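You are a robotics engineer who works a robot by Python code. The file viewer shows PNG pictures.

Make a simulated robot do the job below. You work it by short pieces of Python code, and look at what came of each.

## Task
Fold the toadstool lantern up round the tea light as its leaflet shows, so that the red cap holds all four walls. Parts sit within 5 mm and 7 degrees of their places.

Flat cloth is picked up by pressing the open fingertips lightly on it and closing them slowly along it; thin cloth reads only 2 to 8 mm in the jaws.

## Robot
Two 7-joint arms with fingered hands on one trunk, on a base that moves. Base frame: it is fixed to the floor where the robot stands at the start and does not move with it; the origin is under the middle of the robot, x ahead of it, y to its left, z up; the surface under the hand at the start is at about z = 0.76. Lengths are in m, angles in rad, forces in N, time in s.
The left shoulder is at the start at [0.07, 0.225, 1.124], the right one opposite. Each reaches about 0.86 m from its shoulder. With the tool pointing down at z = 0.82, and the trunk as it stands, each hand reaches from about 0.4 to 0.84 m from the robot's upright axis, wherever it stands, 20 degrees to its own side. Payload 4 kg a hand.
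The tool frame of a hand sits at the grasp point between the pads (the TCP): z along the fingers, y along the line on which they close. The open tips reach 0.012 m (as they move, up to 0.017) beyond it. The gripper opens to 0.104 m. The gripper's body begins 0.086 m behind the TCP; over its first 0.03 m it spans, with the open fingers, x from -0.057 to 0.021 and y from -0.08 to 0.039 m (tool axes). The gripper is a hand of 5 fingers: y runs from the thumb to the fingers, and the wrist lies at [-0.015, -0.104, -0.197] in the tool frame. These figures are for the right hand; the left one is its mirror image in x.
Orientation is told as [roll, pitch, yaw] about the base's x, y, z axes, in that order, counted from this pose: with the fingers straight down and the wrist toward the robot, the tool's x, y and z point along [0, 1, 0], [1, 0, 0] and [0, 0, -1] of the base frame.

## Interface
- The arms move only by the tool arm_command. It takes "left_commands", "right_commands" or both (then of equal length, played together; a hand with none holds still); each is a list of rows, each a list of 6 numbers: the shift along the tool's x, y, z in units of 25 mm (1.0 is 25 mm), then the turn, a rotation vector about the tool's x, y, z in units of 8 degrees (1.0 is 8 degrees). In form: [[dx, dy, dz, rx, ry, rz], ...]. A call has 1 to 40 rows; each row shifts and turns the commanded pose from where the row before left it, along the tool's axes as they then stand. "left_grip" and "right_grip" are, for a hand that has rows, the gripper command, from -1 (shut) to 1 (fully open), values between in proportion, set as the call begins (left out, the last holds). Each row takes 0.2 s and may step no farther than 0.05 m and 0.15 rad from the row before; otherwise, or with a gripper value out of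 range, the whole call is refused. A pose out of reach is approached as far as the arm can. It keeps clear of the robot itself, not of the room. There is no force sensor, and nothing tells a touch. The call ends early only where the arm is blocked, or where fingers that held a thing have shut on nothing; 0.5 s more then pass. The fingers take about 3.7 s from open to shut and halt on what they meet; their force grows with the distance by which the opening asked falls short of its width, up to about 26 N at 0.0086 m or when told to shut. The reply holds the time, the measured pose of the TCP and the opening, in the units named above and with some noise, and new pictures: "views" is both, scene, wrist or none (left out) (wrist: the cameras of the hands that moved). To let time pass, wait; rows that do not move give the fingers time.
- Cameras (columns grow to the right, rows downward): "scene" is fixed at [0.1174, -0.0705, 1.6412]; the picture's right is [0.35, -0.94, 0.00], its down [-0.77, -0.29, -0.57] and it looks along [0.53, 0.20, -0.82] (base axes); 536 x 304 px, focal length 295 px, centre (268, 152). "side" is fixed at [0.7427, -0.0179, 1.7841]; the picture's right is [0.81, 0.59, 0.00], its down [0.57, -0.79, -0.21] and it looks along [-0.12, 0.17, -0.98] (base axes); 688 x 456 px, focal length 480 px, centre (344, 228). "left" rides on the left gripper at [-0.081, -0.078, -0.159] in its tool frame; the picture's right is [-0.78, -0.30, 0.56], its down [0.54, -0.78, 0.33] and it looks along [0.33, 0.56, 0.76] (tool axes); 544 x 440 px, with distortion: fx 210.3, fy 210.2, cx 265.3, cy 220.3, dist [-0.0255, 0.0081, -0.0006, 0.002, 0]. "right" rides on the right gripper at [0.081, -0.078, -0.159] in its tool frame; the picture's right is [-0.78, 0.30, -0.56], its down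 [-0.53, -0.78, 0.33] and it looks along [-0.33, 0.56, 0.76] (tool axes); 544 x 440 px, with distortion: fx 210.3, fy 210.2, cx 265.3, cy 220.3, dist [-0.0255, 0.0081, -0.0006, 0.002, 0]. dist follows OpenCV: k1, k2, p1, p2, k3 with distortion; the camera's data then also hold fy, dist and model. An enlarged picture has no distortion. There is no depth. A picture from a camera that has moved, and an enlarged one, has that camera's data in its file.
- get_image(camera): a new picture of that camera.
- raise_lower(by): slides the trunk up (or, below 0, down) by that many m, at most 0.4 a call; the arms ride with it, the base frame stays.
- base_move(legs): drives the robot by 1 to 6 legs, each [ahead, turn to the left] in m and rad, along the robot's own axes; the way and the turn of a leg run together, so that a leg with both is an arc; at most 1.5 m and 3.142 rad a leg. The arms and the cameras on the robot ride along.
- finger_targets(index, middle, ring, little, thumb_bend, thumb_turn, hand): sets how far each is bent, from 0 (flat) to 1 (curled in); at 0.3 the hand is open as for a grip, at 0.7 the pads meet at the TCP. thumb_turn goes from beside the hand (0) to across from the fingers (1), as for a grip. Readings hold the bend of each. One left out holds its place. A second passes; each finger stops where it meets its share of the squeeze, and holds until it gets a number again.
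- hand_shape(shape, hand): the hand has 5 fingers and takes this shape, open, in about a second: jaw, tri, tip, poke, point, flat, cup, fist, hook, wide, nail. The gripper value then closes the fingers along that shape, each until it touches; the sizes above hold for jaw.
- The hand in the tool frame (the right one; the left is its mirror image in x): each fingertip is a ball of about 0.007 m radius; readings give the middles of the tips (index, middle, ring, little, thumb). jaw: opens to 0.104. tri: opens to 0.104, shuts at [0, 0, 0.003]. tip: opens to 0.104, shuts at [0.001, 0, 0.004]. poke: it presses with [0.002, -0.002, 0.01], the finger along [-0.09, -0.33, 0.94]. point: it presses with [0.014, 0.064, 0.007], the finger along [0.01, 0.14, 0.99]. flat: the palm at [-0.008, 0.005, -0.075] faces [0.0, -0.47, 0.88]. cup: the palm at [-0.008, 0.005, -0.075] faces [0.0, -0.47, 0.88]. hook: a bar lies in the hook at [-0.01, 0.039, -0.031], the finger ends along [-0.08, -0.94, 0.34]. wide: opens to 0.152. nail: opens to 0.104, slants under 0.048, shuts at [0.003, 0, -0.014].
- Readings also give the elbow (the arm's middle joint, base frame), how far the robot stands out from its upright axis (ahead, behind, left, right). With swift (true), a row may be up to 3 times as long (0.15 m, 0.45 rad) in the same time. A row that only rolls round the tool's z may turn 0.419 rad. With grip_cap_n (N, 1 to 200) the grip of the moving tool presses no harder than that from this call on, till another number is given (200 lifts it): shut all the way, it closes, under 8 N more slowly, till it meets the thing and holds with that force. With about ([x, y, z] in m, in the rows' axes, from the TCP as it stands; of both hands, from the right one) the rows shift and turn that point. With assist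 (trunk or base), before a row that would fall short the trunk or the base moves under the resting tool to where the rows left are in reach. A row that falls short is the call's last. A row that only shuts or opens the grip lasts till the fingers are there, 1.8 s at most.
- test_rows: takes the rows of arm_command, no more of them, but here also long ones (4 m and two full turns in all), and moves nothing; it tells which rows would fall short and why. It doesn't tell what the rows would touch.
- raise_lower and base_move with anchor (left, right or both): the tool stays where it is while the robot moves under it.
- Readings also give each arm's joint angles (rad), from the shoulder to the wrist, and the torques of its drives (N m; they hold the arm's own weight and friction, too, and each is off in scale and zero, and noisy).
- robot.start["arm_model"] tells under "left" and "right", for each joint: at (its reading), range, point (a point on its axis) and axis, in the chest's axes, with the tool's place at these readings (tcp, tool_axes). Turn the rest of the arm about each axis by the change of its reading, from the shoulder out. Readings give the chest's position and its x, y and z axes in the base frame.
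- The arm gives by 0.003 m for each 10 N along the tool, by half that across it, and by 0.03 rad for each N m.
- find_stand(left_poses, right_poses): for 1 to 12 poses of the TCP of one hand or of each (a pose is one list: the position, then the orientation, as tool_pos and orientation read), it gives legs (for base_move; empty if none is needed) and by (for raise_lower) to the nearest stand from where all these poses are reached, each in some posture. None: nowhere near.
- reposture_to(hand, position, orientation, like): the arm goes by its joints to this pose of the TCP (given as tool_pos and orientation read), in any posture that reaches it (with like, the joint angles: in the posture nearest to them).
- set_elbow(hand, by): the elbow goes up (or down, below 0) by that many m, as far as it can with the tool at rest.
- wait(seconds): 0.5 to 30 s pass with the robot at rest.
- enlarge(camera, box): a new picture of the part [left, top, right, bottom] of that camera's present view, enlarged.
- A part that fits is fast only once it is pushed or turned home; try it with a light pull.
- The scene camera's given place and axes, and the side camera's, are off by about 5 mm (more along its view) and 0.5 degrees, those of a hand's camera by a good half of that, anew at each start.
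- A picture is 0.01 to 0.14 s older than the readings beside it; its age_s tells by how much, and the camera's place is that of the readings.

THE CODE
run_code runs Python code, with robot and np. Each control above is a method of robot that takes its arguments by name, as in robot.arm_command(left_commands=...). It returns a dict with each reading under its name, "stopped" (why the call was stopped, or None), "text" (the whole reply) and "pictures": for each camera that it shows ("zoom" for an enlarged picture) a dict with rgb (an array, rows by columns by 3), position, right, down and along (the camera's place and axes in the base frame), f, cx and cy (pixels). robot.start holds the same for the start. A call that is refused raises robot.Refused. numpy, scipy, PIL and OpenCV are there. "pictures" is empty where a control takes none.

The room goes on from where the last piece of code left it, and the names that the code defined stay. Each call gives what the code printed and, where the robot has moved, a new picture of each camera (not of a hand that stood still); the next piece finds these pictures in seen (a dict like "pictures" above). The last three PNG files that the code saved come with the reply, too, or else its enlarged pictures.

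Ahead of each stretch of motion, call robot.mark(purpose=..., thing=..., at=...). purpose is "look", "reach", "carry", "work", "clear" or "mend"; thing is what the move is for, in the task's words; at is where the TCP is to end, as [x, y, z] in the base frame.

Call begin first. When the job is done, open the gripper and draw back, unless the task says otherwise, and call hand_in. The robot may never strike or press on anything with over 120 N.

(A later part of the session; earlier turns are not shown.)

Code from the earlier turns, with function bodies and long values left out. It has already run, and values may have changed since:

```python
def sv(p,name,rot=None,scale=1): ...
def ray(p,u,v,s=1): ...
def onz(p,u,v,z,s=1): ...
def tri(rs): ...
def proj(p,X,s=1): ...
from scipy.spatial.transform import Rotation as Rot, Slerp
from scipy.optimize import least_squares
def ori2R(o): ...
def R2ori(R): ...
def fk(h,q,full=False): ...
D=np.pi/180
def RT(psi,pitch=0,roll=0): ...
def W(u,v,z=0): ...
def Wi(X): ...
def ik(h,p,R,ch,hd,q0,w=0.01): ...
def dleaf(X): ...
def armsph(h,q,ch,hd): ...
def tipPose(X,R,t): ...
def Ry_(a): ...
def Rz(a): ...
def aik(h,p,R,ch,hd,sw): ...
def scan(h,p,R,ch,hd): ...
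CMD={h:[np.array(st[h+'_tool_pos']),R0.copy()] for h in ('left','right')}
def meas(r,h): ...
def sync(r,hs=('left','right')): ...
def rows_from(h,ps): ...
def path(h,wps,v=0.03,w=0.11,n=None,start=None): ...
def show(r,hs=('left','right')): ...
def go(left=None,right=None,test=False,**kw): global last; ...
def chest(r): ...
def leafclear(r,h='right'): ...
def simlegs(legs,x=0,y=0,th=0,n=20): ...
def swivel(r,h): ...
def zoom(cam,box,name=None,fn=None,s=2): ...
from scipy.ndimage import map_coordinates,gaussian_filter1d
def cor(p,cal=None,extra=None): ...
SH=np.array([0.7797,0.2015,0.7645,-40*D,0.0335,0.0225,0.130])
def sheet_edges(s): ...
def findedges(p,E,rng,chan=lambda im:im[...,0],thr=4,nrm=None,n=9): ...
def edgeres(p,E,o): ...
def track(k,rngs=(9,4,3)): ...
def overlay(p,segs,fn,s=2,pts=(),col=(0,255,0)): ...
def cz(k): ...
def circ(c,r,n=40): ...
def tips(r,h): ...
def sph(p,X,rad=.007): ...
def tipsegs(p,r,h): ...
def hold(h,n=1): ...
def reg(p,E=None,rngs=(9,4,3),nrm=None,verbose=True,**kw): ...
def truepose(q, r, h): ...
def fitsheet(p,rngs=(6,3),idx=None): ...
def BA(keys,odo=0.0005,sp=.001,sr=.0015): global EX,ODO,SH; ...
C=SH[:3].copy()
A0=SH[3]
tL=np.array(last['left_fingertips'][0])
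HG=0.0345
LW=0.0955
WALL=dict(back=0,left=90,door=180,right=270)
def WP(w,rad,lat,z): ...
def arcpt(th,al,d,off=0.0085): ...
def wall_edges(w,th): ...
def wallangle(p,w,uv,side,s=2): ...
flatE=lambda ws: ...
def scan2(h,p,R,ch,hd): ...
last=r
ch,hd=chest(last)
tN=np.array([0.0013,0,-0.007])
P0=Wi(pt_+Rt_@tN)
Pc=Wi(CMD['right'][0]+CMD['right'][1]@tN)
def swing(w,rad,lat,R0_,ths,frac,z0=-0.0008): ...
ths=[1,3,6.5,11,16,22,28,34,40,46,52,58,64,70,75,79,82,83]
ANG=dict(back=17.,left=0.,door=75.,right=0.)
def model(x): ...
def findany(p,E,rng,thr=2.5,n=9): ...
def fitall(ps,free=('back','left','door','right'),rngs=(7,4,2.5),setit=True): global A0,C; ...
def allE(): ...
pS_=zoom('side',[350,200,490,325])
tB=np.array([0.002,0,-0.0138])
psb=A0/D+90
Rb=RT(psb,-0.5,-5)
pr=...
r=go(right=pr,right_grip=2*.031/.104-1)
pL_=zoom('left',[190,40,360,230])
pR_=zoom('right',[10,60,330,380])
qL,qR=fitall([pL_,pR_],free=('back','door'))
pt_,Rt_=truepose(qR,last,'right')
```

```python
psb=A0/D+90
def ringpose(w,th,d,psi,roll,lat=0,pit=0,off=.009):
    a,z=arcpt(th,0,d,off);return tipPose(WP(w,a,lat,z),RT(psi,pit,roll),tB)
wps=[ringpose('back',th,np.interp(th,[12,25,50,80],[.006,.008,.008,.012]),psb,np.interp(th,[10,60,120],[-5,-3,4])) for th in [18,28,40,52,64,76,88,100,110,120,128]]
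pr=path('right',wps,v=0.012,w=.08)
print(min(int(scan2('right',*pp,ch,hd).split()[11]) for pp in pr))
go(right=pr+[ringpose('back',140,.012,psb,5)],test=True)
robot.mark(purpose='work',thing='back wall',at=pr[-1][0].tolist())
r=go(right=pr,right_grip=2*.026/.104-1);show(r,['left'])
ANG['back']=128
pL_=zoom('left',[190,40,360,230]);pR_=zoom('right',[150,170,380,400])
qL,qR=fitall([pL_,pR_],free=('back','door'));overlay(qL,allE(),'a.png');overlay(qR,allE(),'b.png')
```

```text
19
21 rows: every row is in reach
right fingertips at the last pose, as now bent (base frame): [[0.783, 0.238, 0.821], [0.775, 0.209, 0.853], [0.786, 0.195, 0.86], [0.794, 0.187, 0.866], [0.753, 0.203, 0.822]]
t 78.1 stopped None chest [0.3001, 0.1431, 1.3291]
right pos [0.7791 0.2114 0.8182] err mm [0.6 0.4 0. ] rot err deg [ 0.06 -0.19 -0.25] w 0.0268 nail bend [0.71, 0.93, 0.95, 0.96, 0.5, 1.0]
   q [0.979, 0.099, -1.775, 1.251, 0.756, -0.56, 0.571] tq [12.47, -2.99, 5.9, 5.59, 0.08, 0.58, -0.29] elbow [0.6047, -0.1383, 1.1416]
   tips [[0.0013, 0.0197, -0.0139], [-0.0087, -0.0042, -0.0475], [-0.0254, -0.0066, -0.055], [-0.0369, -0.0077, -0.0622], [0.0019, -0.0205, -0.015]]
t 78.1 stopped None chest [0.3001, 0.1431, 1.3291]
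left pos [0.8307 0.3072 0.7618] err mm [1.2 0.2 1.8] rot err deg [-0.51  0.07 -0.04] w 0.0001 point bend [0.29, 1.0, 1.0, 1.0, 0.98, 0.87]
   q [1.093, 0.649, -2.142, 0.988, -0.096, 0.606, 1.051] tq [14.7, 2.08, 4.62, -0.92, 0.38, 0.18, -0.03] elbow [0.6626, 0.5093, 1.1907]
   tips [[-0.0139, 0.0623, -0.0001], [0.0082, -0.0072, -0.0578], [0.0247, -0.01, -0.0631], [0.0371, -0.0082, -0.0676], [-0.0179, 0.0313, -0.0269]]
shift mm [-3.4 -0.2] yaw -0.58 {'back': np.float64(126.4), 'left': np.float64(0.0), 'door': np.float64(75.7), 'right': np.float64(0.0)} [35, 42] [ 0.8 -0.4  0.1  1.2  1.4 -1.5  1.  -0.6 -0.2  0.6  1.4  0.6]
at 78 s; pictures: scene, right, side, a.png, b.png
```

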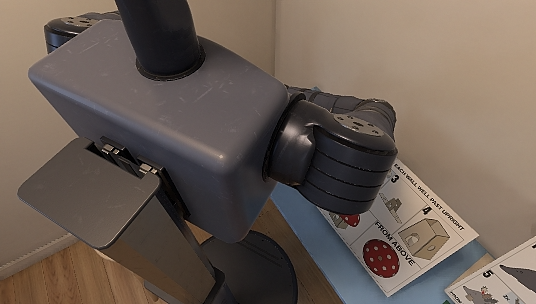

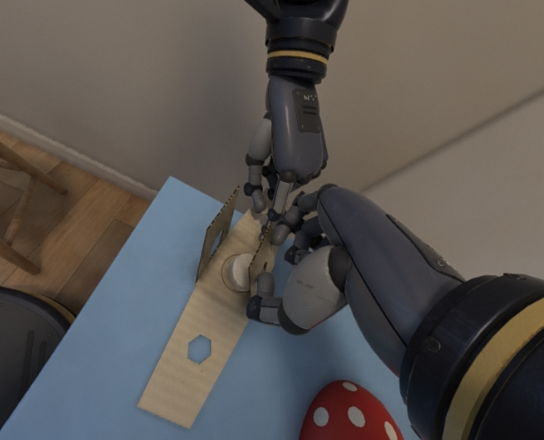

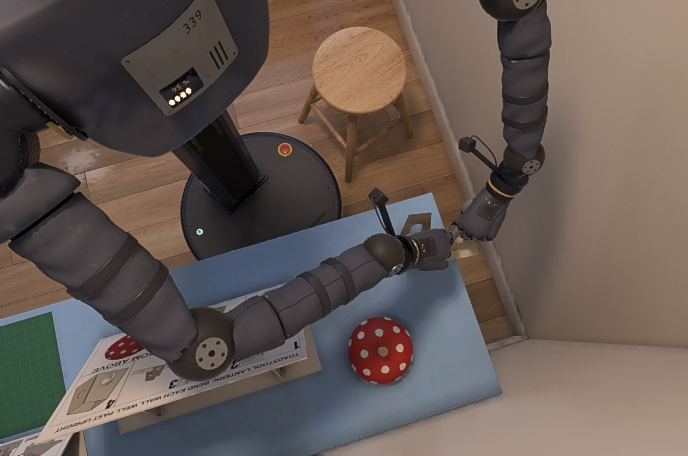

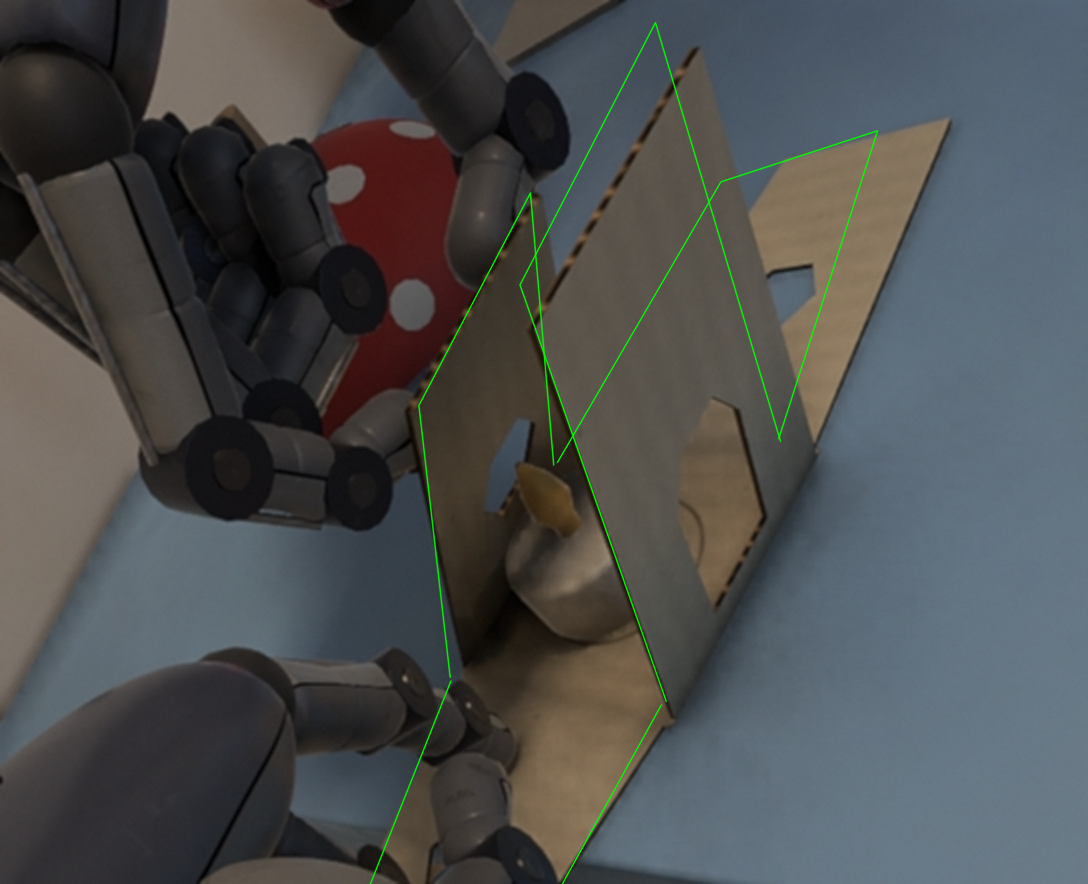

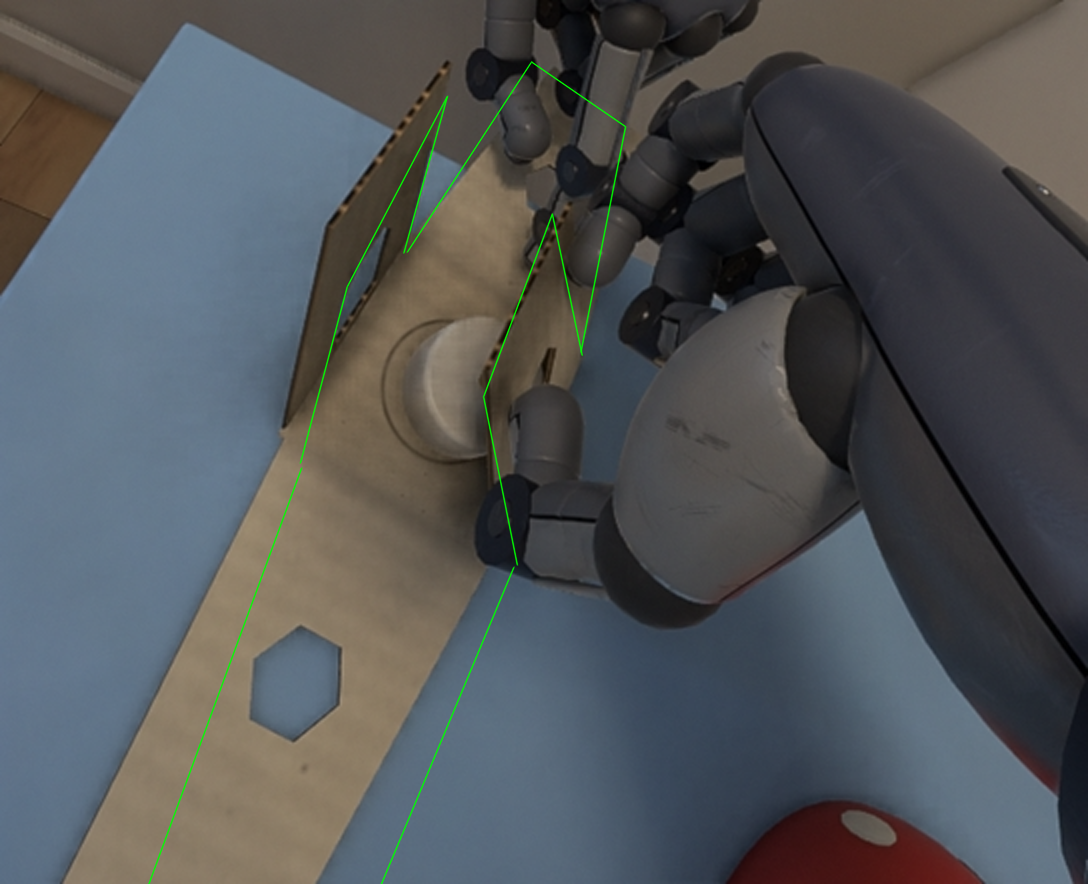

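```python
def corner(x,w,k):
    E=model(x);i=list(WALL).index(w)*3;return [E[i][0],E[i][1],E[i+1][1],E[i+2][1]][k]
def manual(obs,free=('back','left','door','right')):
    global C,A0
    x0=np.r_[C[:2],A0,[ANG[w]*D for w in WALL]];wt=np.r_[10,10,1,[1 if w in free else 1e4 for w in WALL]]
    s=least_squares(lambda x:np.r_[np.concatenate([proj(cor(p),corner(x,w,k),sc_)-np.array(uv) for p,w,k,uv,sc_ in obs])/3,(x-x0)*wt],x0,x_scale=.01);x=s.x
    print('manual shift',(Wi([x[0],x[1],C[2]])[:2]*1000).round(1),(x[2]-A0)/D,x[3:]/D,(s.fun[:-7]*3).round(0))
    C=np.array([x[0],x[1],C[2]]);A0=x[2]
    for k,w in enumerate(WALL): ANG[w]=x[3+k]/D
manual([(pL_,'door',2,(696,48),2),(pL_,'door',1,(533,327),2),(pL_,'door',0,(668,720),2),(pL_,'right',1,(950,119),2),(pL_,'back',2,(410,408),2),(pR_,'door',2,(329,223),2),(pR_,'door',1,(449,62),2),(pR_,'door',3,(286,428),2),(pR_,'back',1,(483,378),2)],free=('back','door'))
qL,qR=fitall([pL_,pR_],free=('back','door'),rngs=(4,2.5));overlay(qL,allE(),'a.png')
print(Wi(tips(last,'left')[0]),Wi(tips(last,'right'))[[0,4]])
print(Wi(onz(qL,518,464,C[2]+.039,2)))
```

```text
manual shift [-3.8  0.9] -6.214716599389433 [124.6212   0.0001  73.8688  -0.    ] [ 1. -8. -4. -2. -5. -4. -1. -3. -4.  1. -2. -1.  0. -3.  3.  3. -0. -9.]
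shift mm [-1.7  0.3] yaw 0.57 {'back': np.float64(124.0), 'left': np.float64(0.0), 'door': np.float64(74.6), 'right': np.float64(-0.0)} [66, 70] [ 0.  -0.1  0.5  1.3  1.  -1.7 -0.6 -0.   0.5 -0.2 -0.5 -0.3]
[0.0046 0.0535 0.0072] [[-0.0021  0.019   0.0715]
 [ 0.0016 -0.021   0.0725]]
[0.0033 0.0011 0.039 ]
at 78 s; pictures: a.png
```

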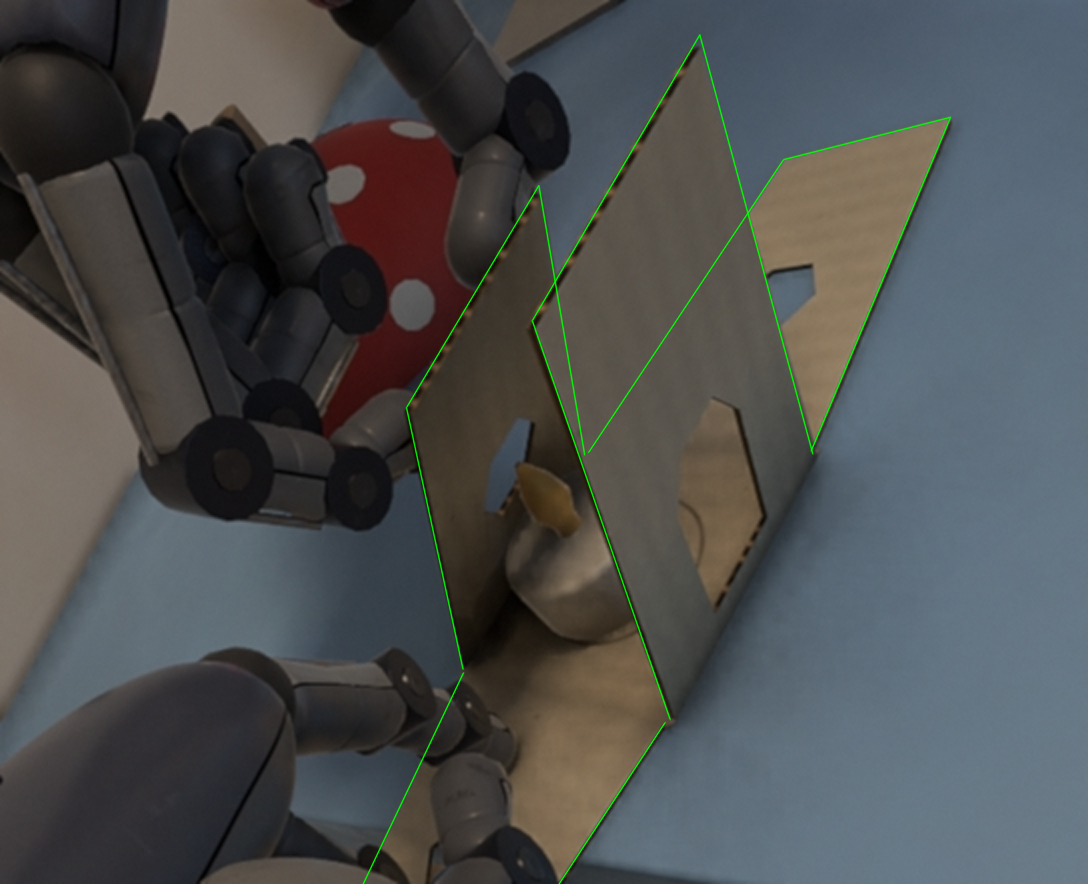

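```python
pt_,Rt_=truepose(qR,last,'right');CMD['right']=[pt_,Rot.from_matrix(Rt_).as_matrix()]
psb=A0/D+90
pr=path('right',[ringpose('back',th,.016,psb+dp,5) for th,dp in [(128,3),(133,1),(137,0)]],n=7)
pl=path('left',[(CMD['left'][0]-[0,0,.0018],CMD['left'][1])],n=2)
robot.mark(purpose='work',thing='back wall',at=pr[-1][0].tolist())
r=go(left=pl,right=pr+[pr[-1]]*20)
ANG['back']=137
pL_=zoom('left',[190,40,360,230]);pR_=zoom('right',[150,170,380,400])
qL,qR=fitall([pL_,pR_],free=('back','door'));overlay(qL,allE(),'a.png');zoom('right',[205,215,305,315],fn='b.png')
```

```text
t 83.6 stopped None chest [0.2998, 0.1429, 1.3291]
left pos [0.8289 0.3067 0.7604] err mm [-0.6 -0.3  2.2] rot err deg [-0.84 -0.07  0.09] w 0.0958 point bend [0.29, 1.0, 1.0, 1.0, 0.98, 0.87]
   q [1.084, 0.644, -2.136, 0.974, -0.093, 0.614, 1.045] tq [14.31, 2.96, 3.71, -1.04, 0.19, -0.06, -0.05] elbow [0.6631, 0.5052, 1.1908]
   tips [[-0.0135, 0.063, -0.0002], [0.0082, -0.0072, -0.0578], [0.0247, -0.01, -0.0631], [0.0371, -0.0082, -0.0676], [-0.0179, 0.0313, -0.0269]]
right pos [0.7682 0.2231 0.8077] err mm [ 0.1 -1.3  0.1] rot err deg [-0.02 -0.17  0.19] w 0.0272 nail bend [0.71, 0.93, 0.95, 0.96, 0.5, 1.0]
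   q [0.899, 0.079, -1.716, 1.25, 0.597, -0.625, 0.721] tq [11.94, -4.04, 5.58, 5.99, 0.0, 0.48, -0.28] elbow [0.5889, -0.1316, 1.1189]
   tips [[0.0013, 0.0197, -0.0139], [-0.0087, -0.0042, -0.0475], [-0.0254, -0.0066, -0.055], [-0.0369, -0.0077, -0.0622], [0.0019, -0.0205, -0.015]]
shift mm [-2.8  0.2] yaw -1.82 {'back': np.float64(135.5), 'left': np.float64(0.0), 'door': np.float64(74.5), 'right': np.float64(-0.0)} [64, 59] [ 0.3 -0.1  0.   2.2  1.8 -2.   0.2 -0.1  0.2  0.1 -0.7  0. ]
at 84 s; pictures: scene, right, left, side, a.png, b.png
```

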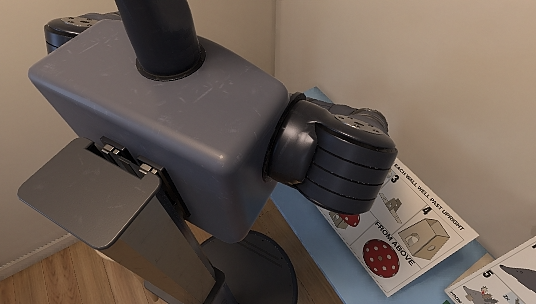

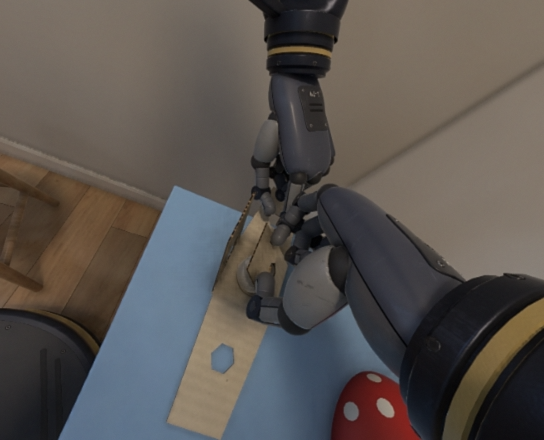

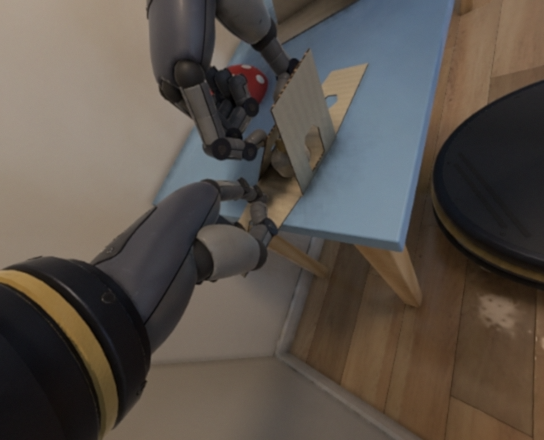

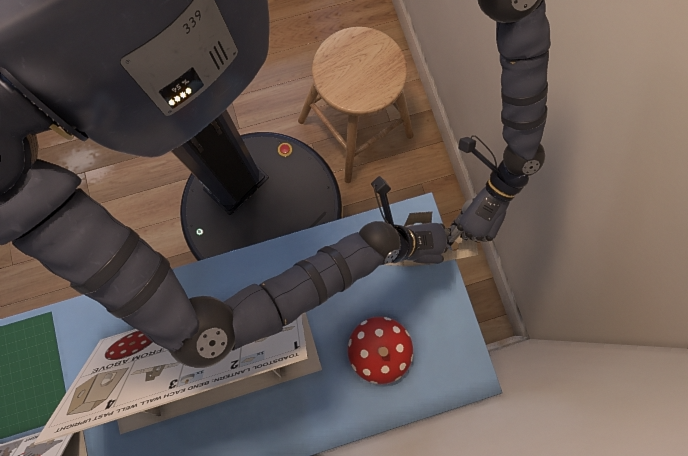

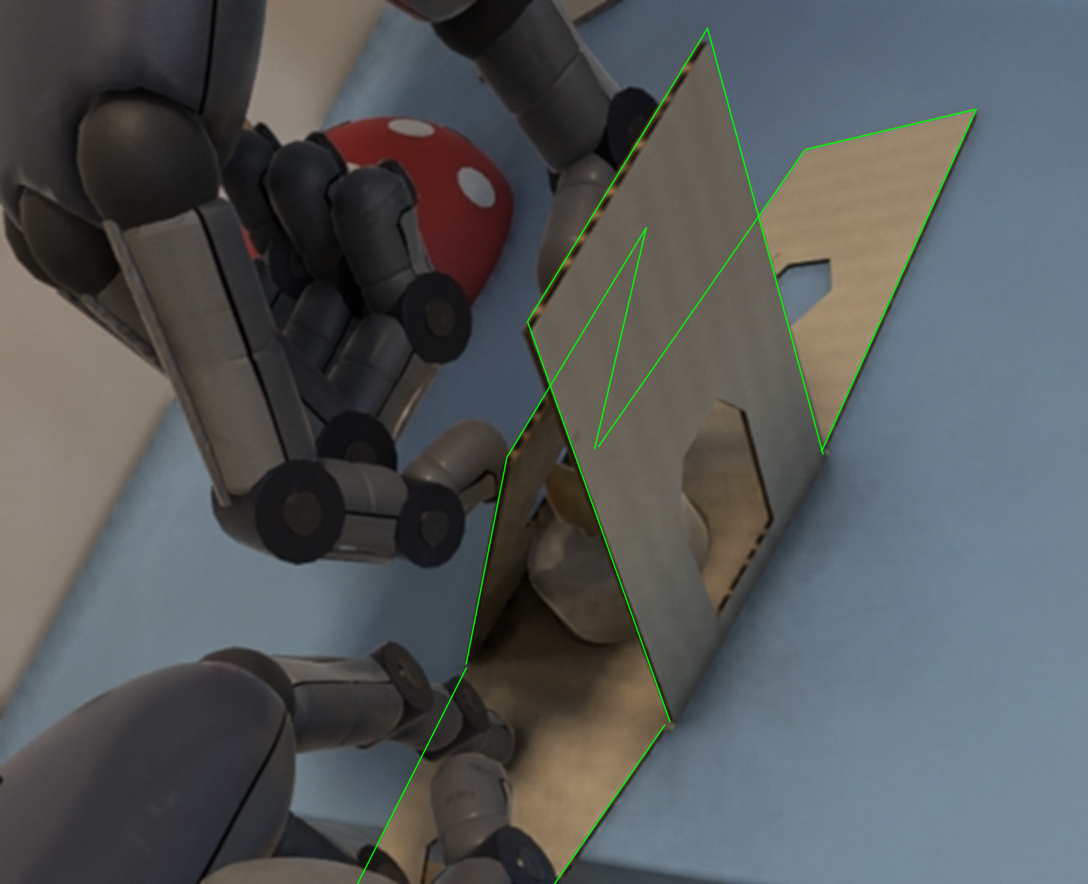

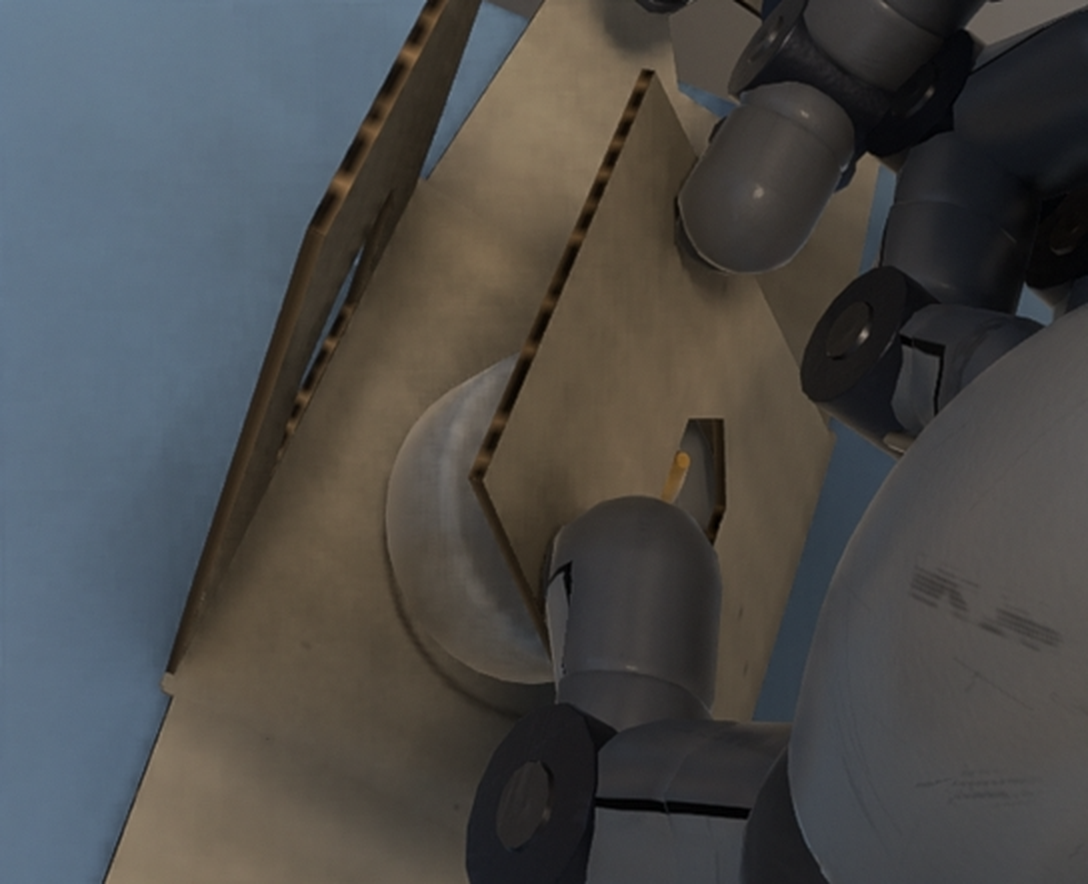

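```python
psb=A0/D+90
pr=path('right',[ringpose('back',th,d,psb,ro) for th,d,ro in [(122,.014,3),(105,.010,0),(88,.006,-3),(72,.001,-5)]]+[tipPose(W(.076,-.005,.112),RT(psb-3,0,-5),tB)],v=.016)
print([int(scan2('right',*pp,ch,hd).split()[11]) for pp in pr])
robot.mark(purpose='clear',thing='back wall',at=pr[-1][0].tolist())
r=go(right=pr)
ANG['back']=76
pL_=zoom('left',[190,40,360,230]);pR_=zoom('right',[100,170,340,400])
qL,qR=fitall([pL_,pR_],free=('back','door'),rngs=(10,6,4,2.5));overlay(qL,allE(),'a.png');overlay(qR,allE()+circ(W(0,0,.0155),.019),'b.png')
```

```text
[76, 76, 75, 74, 72, 69, 64, 59, 61, 66, 69]
t 86.2 stopped None chest [0.3008, 0.1432, 1.3311]
right pos [0.8265 0.1496 0.8586] err mm [ 2.  -0.6 -0.5] rot err deg [ 0.15 -0.17  0.14] w 0.0272 nail bend [0.71, 0.93, 0.95, 0.96, 0.5, 1.0]
   q [1.012, 0.201, -1.677, 1.386, 0.536, -0.792, 0.754] tq [12.9, -2.17, 6.28, 5.42, -0.23, 0.26, -0.25] elbow [0.6055, -0.1742, 1.153]
   tips [[0.0013, 0.0197, -0.0139], [-0.0087, -0.0042, -0.0475], [-0.0254, -0.0066, -0.055], [-0.0369, -0.0077, -0.0622], [0.0019, -0.0205, -0.015]]
shift mm [ 0.3 -0.5] yaw 0.03 {'back': np.float64(77.5), 'left': np.float64(0.0), 'door': np.float64(74.6), 'right': np.float64(-0.0)} [78, 71] [ 0.3 -0.5 -0.5  2.3 -0.1  0.2  0.7 -0.3  0.1 -0.6 -0.2 -1.3]
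at 86 s; pictures: scene, right, left, side, a.png, b.png
```

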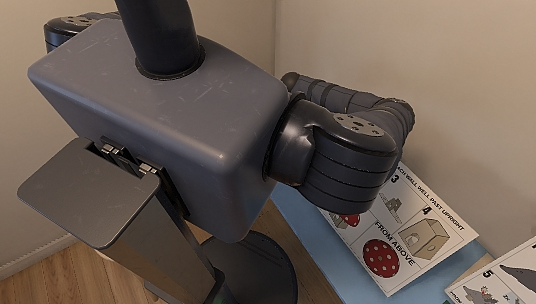

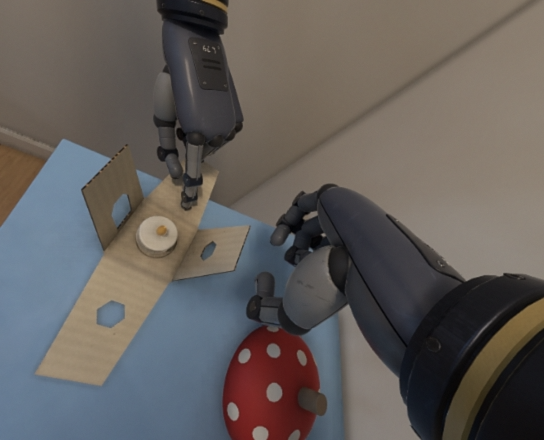

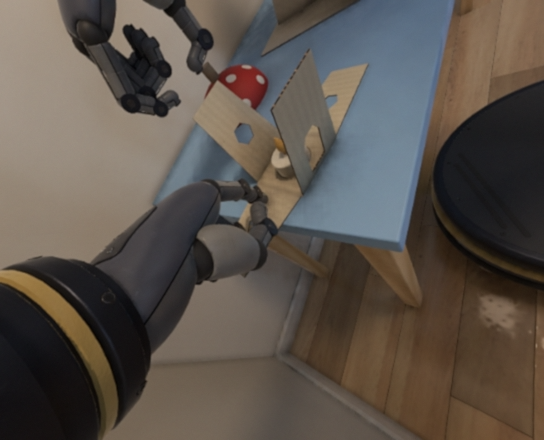

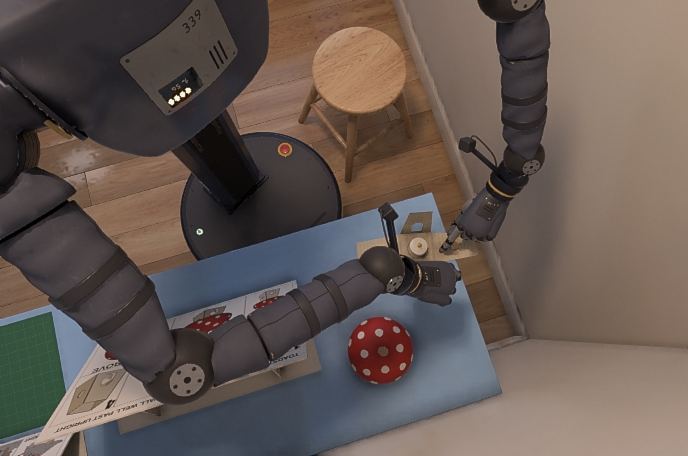

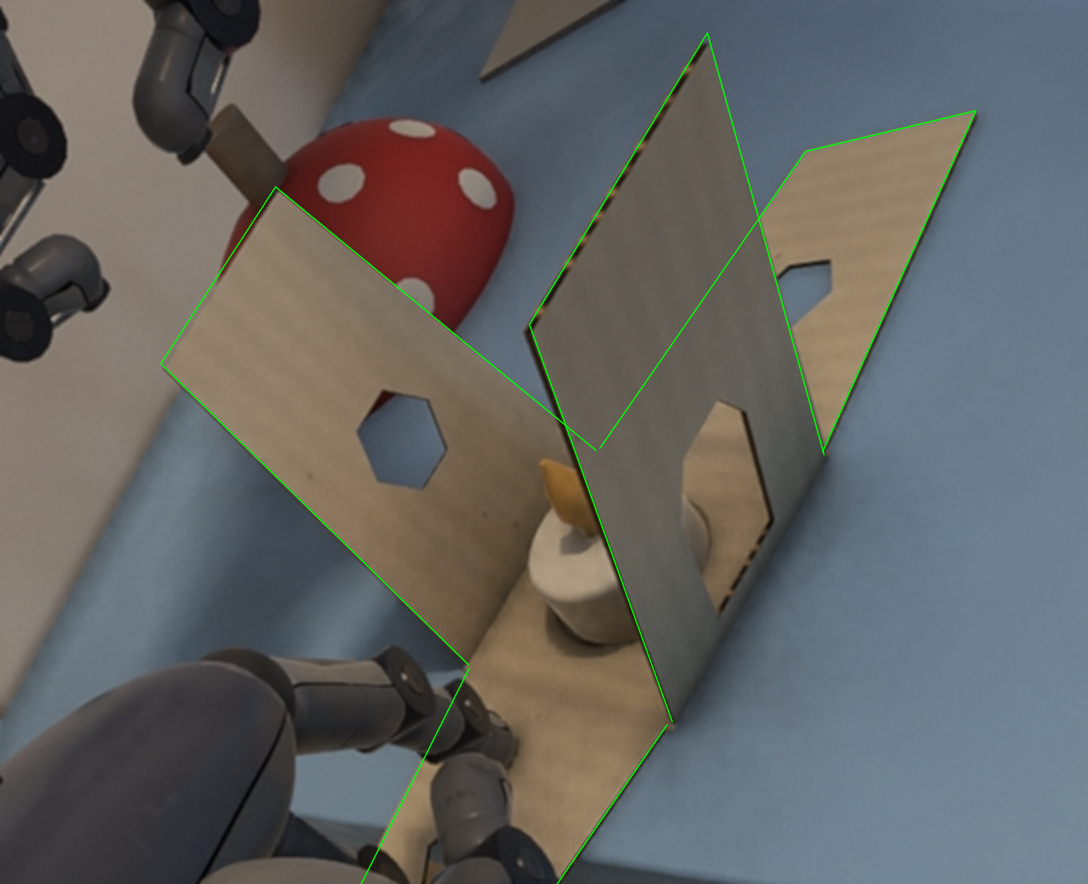

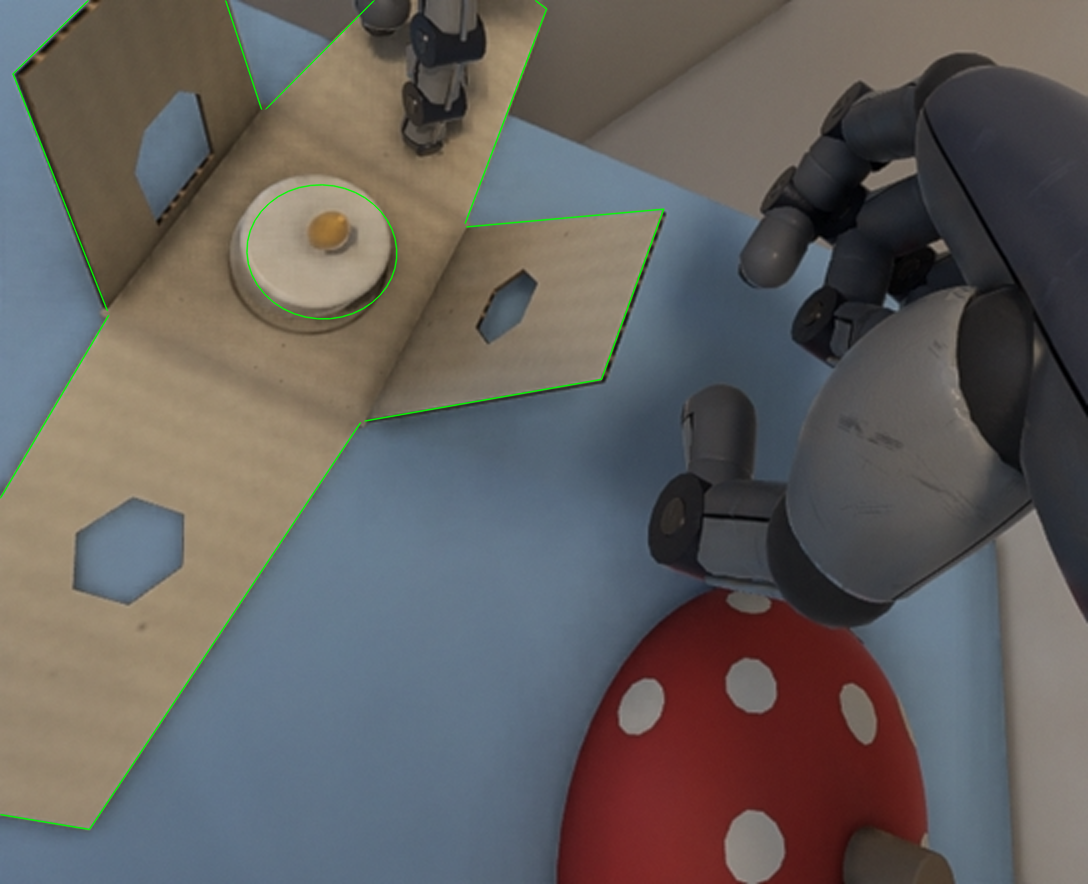

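```python
print(C,A0/D,'tea',Wi(onz(qR,316,242,C[2]+.0155,2)))
pt_,Rt_=truepose(qR,last,'right');CMD['right']=[pt_,Rot.from_matrix(Rt_).as_matrix()]
psr=A0/D
Rr=RT(psr,-1);Rl=RT(psr-52,-9);tF=np.array([-0.013,0.096,-0.024])
pr=path('right',[tipPose(W(.072,-.065,.11),RT(psr+55),tB),tipPose(W(.015,-.118,.065),RT(psr+12),tB),tipPose(W(0,-.12,.022),Rr,tB)],v=.025,w=.115)
pl=path('left',[(CMD['left'][0]+[0,0,.012],CMD['left'][1]),tipPose(W(.012,.034,.046),Rl,tF)],n=10)
print([scan2('right',*pp,ch,hd).split()[11] for pp in pr]);print(scan2('left',*pl[-1],ch,hd))
print(np.array([Wi(p+R@tL) for p,R in pl])[::2])
go(left=pl,right=pr,test=True)
```

```text
[0.7774 0.2137 0.7607] -49.98244881469502 tea [-0.0034  0.0008  0.0155]
['68', '69', '70', '72', '75', '78', '80', '82', '81', '79', '78', '78', '80', '82', '86', '91', '96', '99']
  359  380  399  415  429  439  446  449  450  450  450  450  450  450  L=0.573
[[ 0.0052  0.0525  0.009 ]
 [ 0.0028  0.0509  0.0206]
 [-0.0013  0.0512  0.0267]
 [-0.006   0.0549  0.0292]
 [-0.0104  0.0606  0.0281]]
18 rows: every row is in reach
left fingertips at the last pose, as now bent (base frame): [[0.819, 0.261, 0.79], [0.854, 0.316, 0.858], [0.87, 0.315, 0.863], [0.881, 0.311, 0.867], [0.821, 0.289, 0.821]]
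right fingertips at the last pose, as now bent (base frame): [[0.696, 0.121, 0.784], [0.672, 0.132, 0.817], [0.658, 0.124, 0.825], [0.649, 0.117, 0.832], [0.669, 0.152, 0.785]]
at 86 s; pictures: scene, side
```

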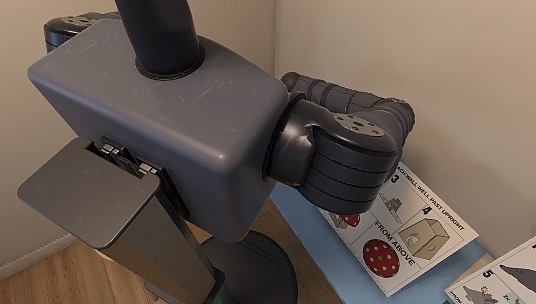

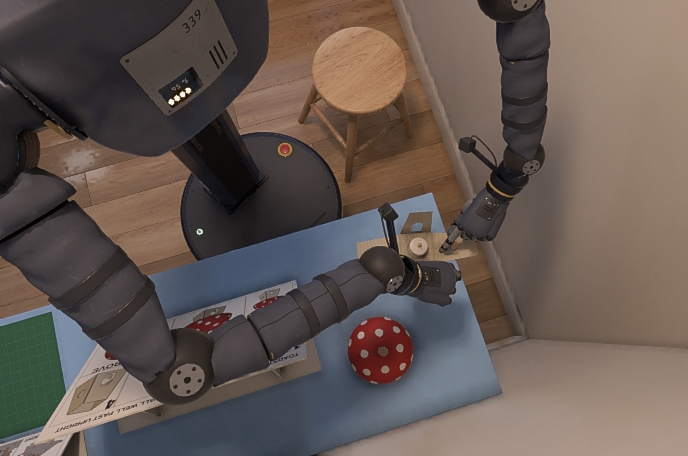

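```python
robot.mark(purpose='reach',thing='right wall',at=pr[-1][0].tolist())
r=go(left=pl,right=pr,right_grip=-0.08)
r=robot.finger_targets(index=0.0,hand='left');last=r;show(r,['left'])
pL_=zoom('left',[200,40,400,260]);pR_=zoom('right',[20,150,330,400])
qL,qR=fitall([pL_,pR_],free=('back','door'));overlay(qL,allE(),'a.png');overlay(qR,allE()+circ(W(0,0,.0155),.019),'b.png')
def ttips(q,h): 
    p,R=truepose(q,last,h);return Wi(p+np.array(last[h+'_fingertips'])@R.T)
print(ttips(qL,'left')[[0,4]],ttips(qR,'right')[[0,4]])
```

```text
t 90.4 stopped None chest [0.3011, 0.143, 1.3306]
left pos [0.8463 0.3189 0.7999] err mm [ 2.  -1.2  1.9] rot err deg [-0.38 -0.09  0.14] w 0.0961 point bend [0.29, 1.0, 1.0, 1.0, 0.98, 0.87]
   q [1.293, 0.586, -2.264, 1.061, -0.557, 0.677, 1.349] tq [16.97, 1.15, 4.69, -1.15, 0.35, 0.06, -0.02] elbow [0.6896, 0.4853, 1.2398]
   tips [[-0.0135, 0.063, -0.0002], [0.0082, -0.0072, -0.0578], [0.0247, -0.01, -0.0631], [0.0371, -0.0082, -0.0676], [-0.0179, 0.0313, -0.0269]]
right pos [0.6799 0.1353 0.769 ] err mm [-3.9 -0.1  0.1] rot err deg [-0.13  0.11  0.2 ] w 0.0483 nail bend [0.6, 0.93, 0.95, 0.96, 0.39, 1.0]
   q [0.483, -0.04, -1.477, 1.285, -0.051, -1.728, 2.11] tq [7.39, -6.18, 3.14, 7.18, -0.47, -0.46, -0.25] elbow [0.496, -0.0787, 1.0394]
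   tips [[0.0015, 0.0308, -0.0146], [-0.0087, -0.0042, -0.0475], [-0.0254, -0.0066, -0.055], [-0.0369, -0.0077, -0.0622], [0.0, -0.0305, -0.0143]]
t 91.6 stopped None chest [0.3013, 0.1433, 1.3306]
left pos [0.8464 0.319  0.7998] err mm [ 2.1 -1.1  1.8] rot err deg [-0.38 -0.09  0.14] w 0.0495 fingers bend [0.01, 1.0, 1.0, 1.0, 0.98, 0.87]
   q [1.293, 0.586, -2.264, 1.061, -0.557, 0.677, 1.349] tq [16.77, 1.29, 4.67, -1.53, 0.45, 0.08, -0.03] elbow [0.6901, 0.4888, 1.2427]
   tips [[-0.0114, 0.0951, -0.0231], [0.0082, -0.0072, -0.0578], [0.0247, -0.01, -0.0631], [0.0371, -0.0082, -0.0676], [-0.0179, 0.0313, -0.0269]]
shift mm [-0.3  1. ] yaw -0.05 {'back': np.float64(78.4), 'left': np.float64(0.0), 'door': np.float64(74.3), 'right': np.float64(-0.0)} [83, 42] [-0.8 -0.3 -0.4 -0.9 -0.3  0.3 -0.7  0.7  0.5  1.   0.2  0.5]
[[ 0.0157  0.036   0.0484]
 [-0.0281  0.0811  0.0617]] [[ 0.0289 -0.1244  0.0213]
 [-0.0324 -0.1262  0.022 ]]
at 92 s; pictures: scene, right, left, side, a.png, b.png
```

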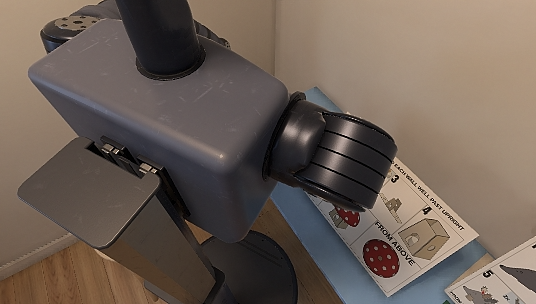

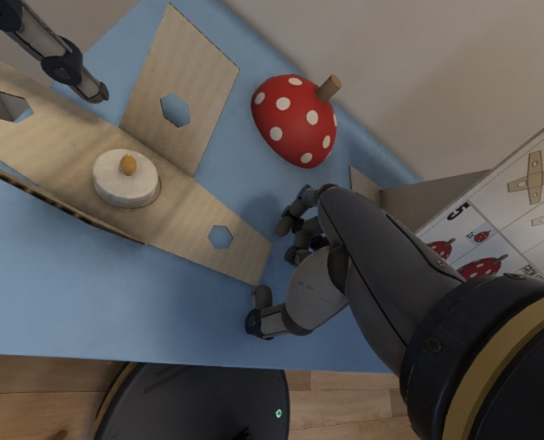

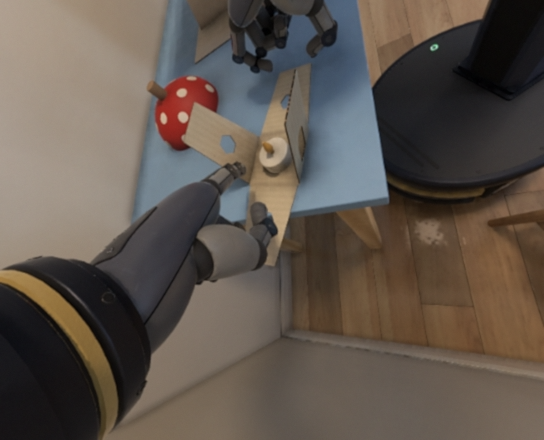

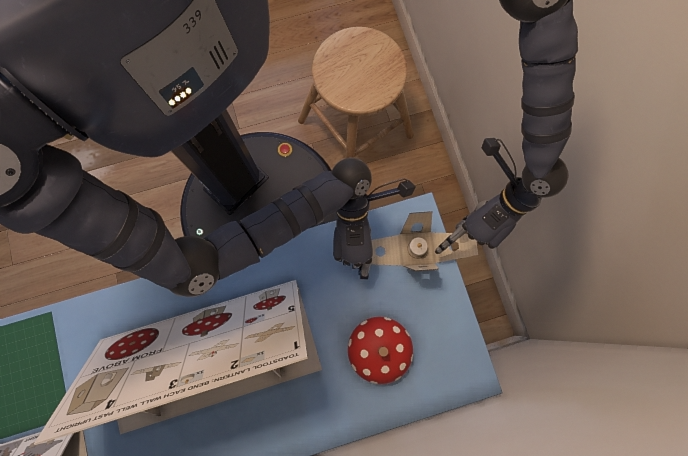

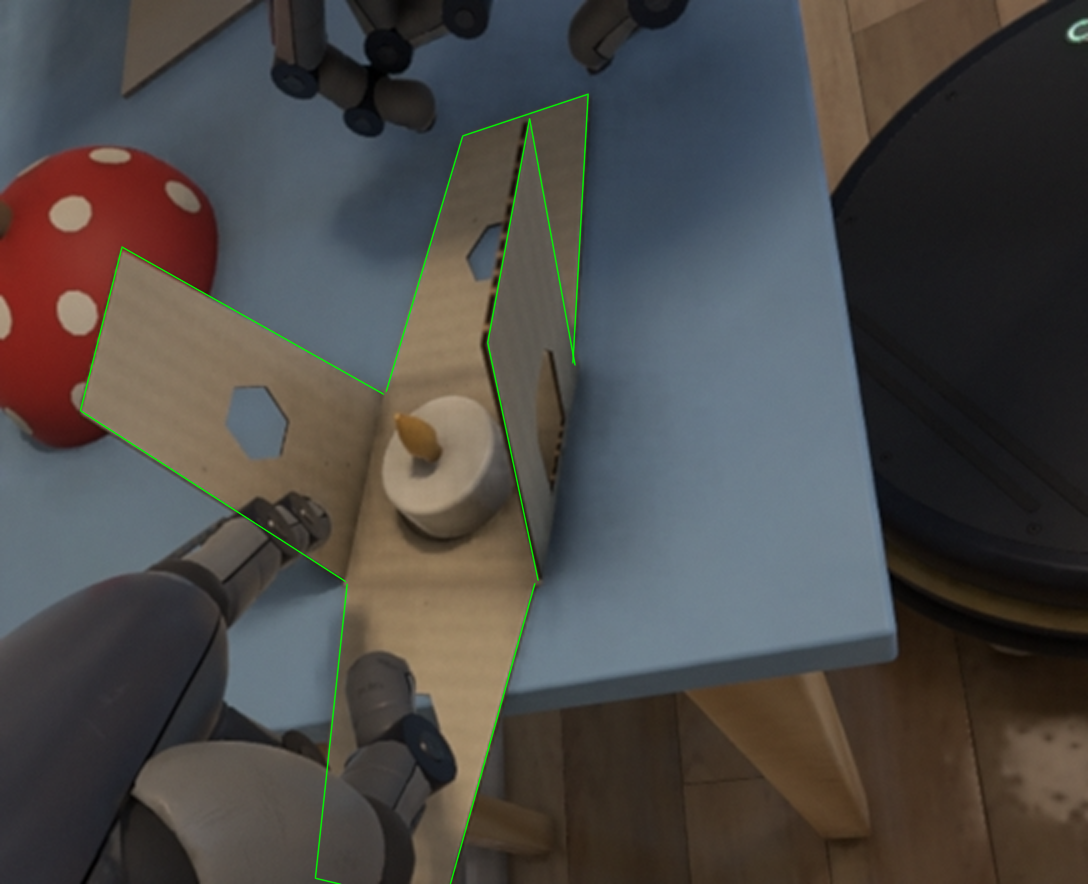

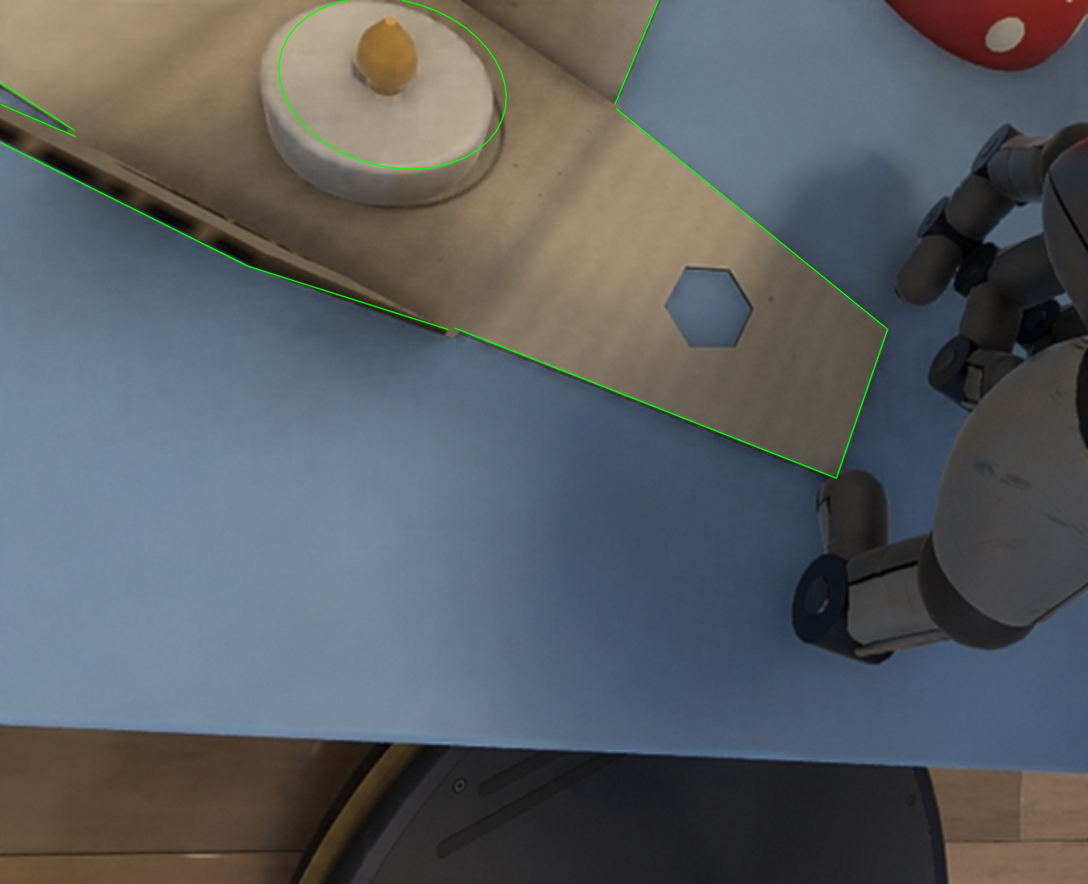

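```python
def resync(q,h):
    p,R=truepose(q,last,h);CMD[h]=[p,Rot.from_matrix(R).as_matrix()]
resync(qL,'left');resync(qR,'right');tF=np.array(last['left_fingertips'][0]);psr=A0/D;Rr=RT(psr,-1)
pl=path('left',[tipPose(W(.022,.02,.022),Rl,tF),tipPose(W(.0235,.017,.011),Rl,tF)],n=5)+[tipPose(W(.0235,.017,z),Rl,tF) for z in (.008,.0055,.004,.003)]
tN=np.array([0.0013,0,-0.006])
pr=path('right',[tipPose(W(-.0007,-.1195,.008),Rr,tN)],n=4)+[tipPose(W(-.0007,-.1195,z),Rr,tN) for z in (.005,.0025,.0003,-.0013,-.0028)]
r=go(left=pl,right=pr)
pL_=zoom('left',[200,40,400,260]);pR_=zoom('right',[20,130,330,380])
qL,qR=fitall([pL_,pR_],free=('back','door'));overlay(qL,allE(),'a.png');zoom('right',[215,205,325,325],fn='b.png')
print(ttips(qL,'left')[[0,4]],ttips(qR,'right')[[0,4]])
```

```text
t 93.9 stopped None chest [0.3008, 0.1433, 1.3309]
left pos [0.8343 0.2995 0.7567] err mm [-3.2 -1.   0.9] rot err deg [-0.79  0.17 -0.29] w 0.051 fingers bend [0.0, 1.0, 1.0, 1.0, 0.98, 0.87]
   q [1.138, 0.517, -2.143, 0.918, -0.611, 0.691, 1.323] tq [14.9, 2.28, 3.67, -0.94, 0.16, -0.15, -0.05] elbow [0.6813, 0.4682, 1.201]
   tips [[-0.0113, 0.0963, -0.024], [0.0082, -0.0072, -0.0578], [0.0247, -0.01, -0.0631], [0.0371, -0.0082, -0.0676], [-0.0179, 0.0313, -0.0269]]
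right pos [0.6857 0.1372 0.7543] err mm [ 0.8 -0.3  2.4] rot err deg [-0.14  0.03 -0.33] w 0.0483 nail bend [0.6, 0.93, 0.95, 0.96, 0.39, 1.0]
   q [0.478, -0.066, -1.471, 1.201, -0.058, -1.676, 2.117] tq [7.53, -7.04, 2.68, 7.67, -0.36, -0.55, -0.29] elbow [0.4959, -0.0695, 1.0386]
   tips [[0.0015, 0.0308, -0.0146], [-0.0087, -0.0042, -0.0475], [-0.0254, -0.0066, -0.055], [-0.0369, -0.0077, -0.0622], [0.0, -0.0305, -0.0143]]
shift mm [ 1.7 -2. ] yaw -0.11 {'back': np.float64(77.2), 'left': np.float64(0.0), 'door': np.float64(74.2), 'right': np.float64(0.0)} [65, 35] [ 0.1  0.3  0.1 -0.8  0.1  0.2 -0.3  0.3  0.8 -0.2 -0.5  0.4]
[[ 0.0208  0.0152  0.0057]
 [-0.0237  0.0615  0.0178]] [[ 0.0295 -0.1172  0.0067]
 [-0.0318 -0.1184  0.0074]]
at 94 s; pictures: scene, right, left, side, a.png, b.png
```

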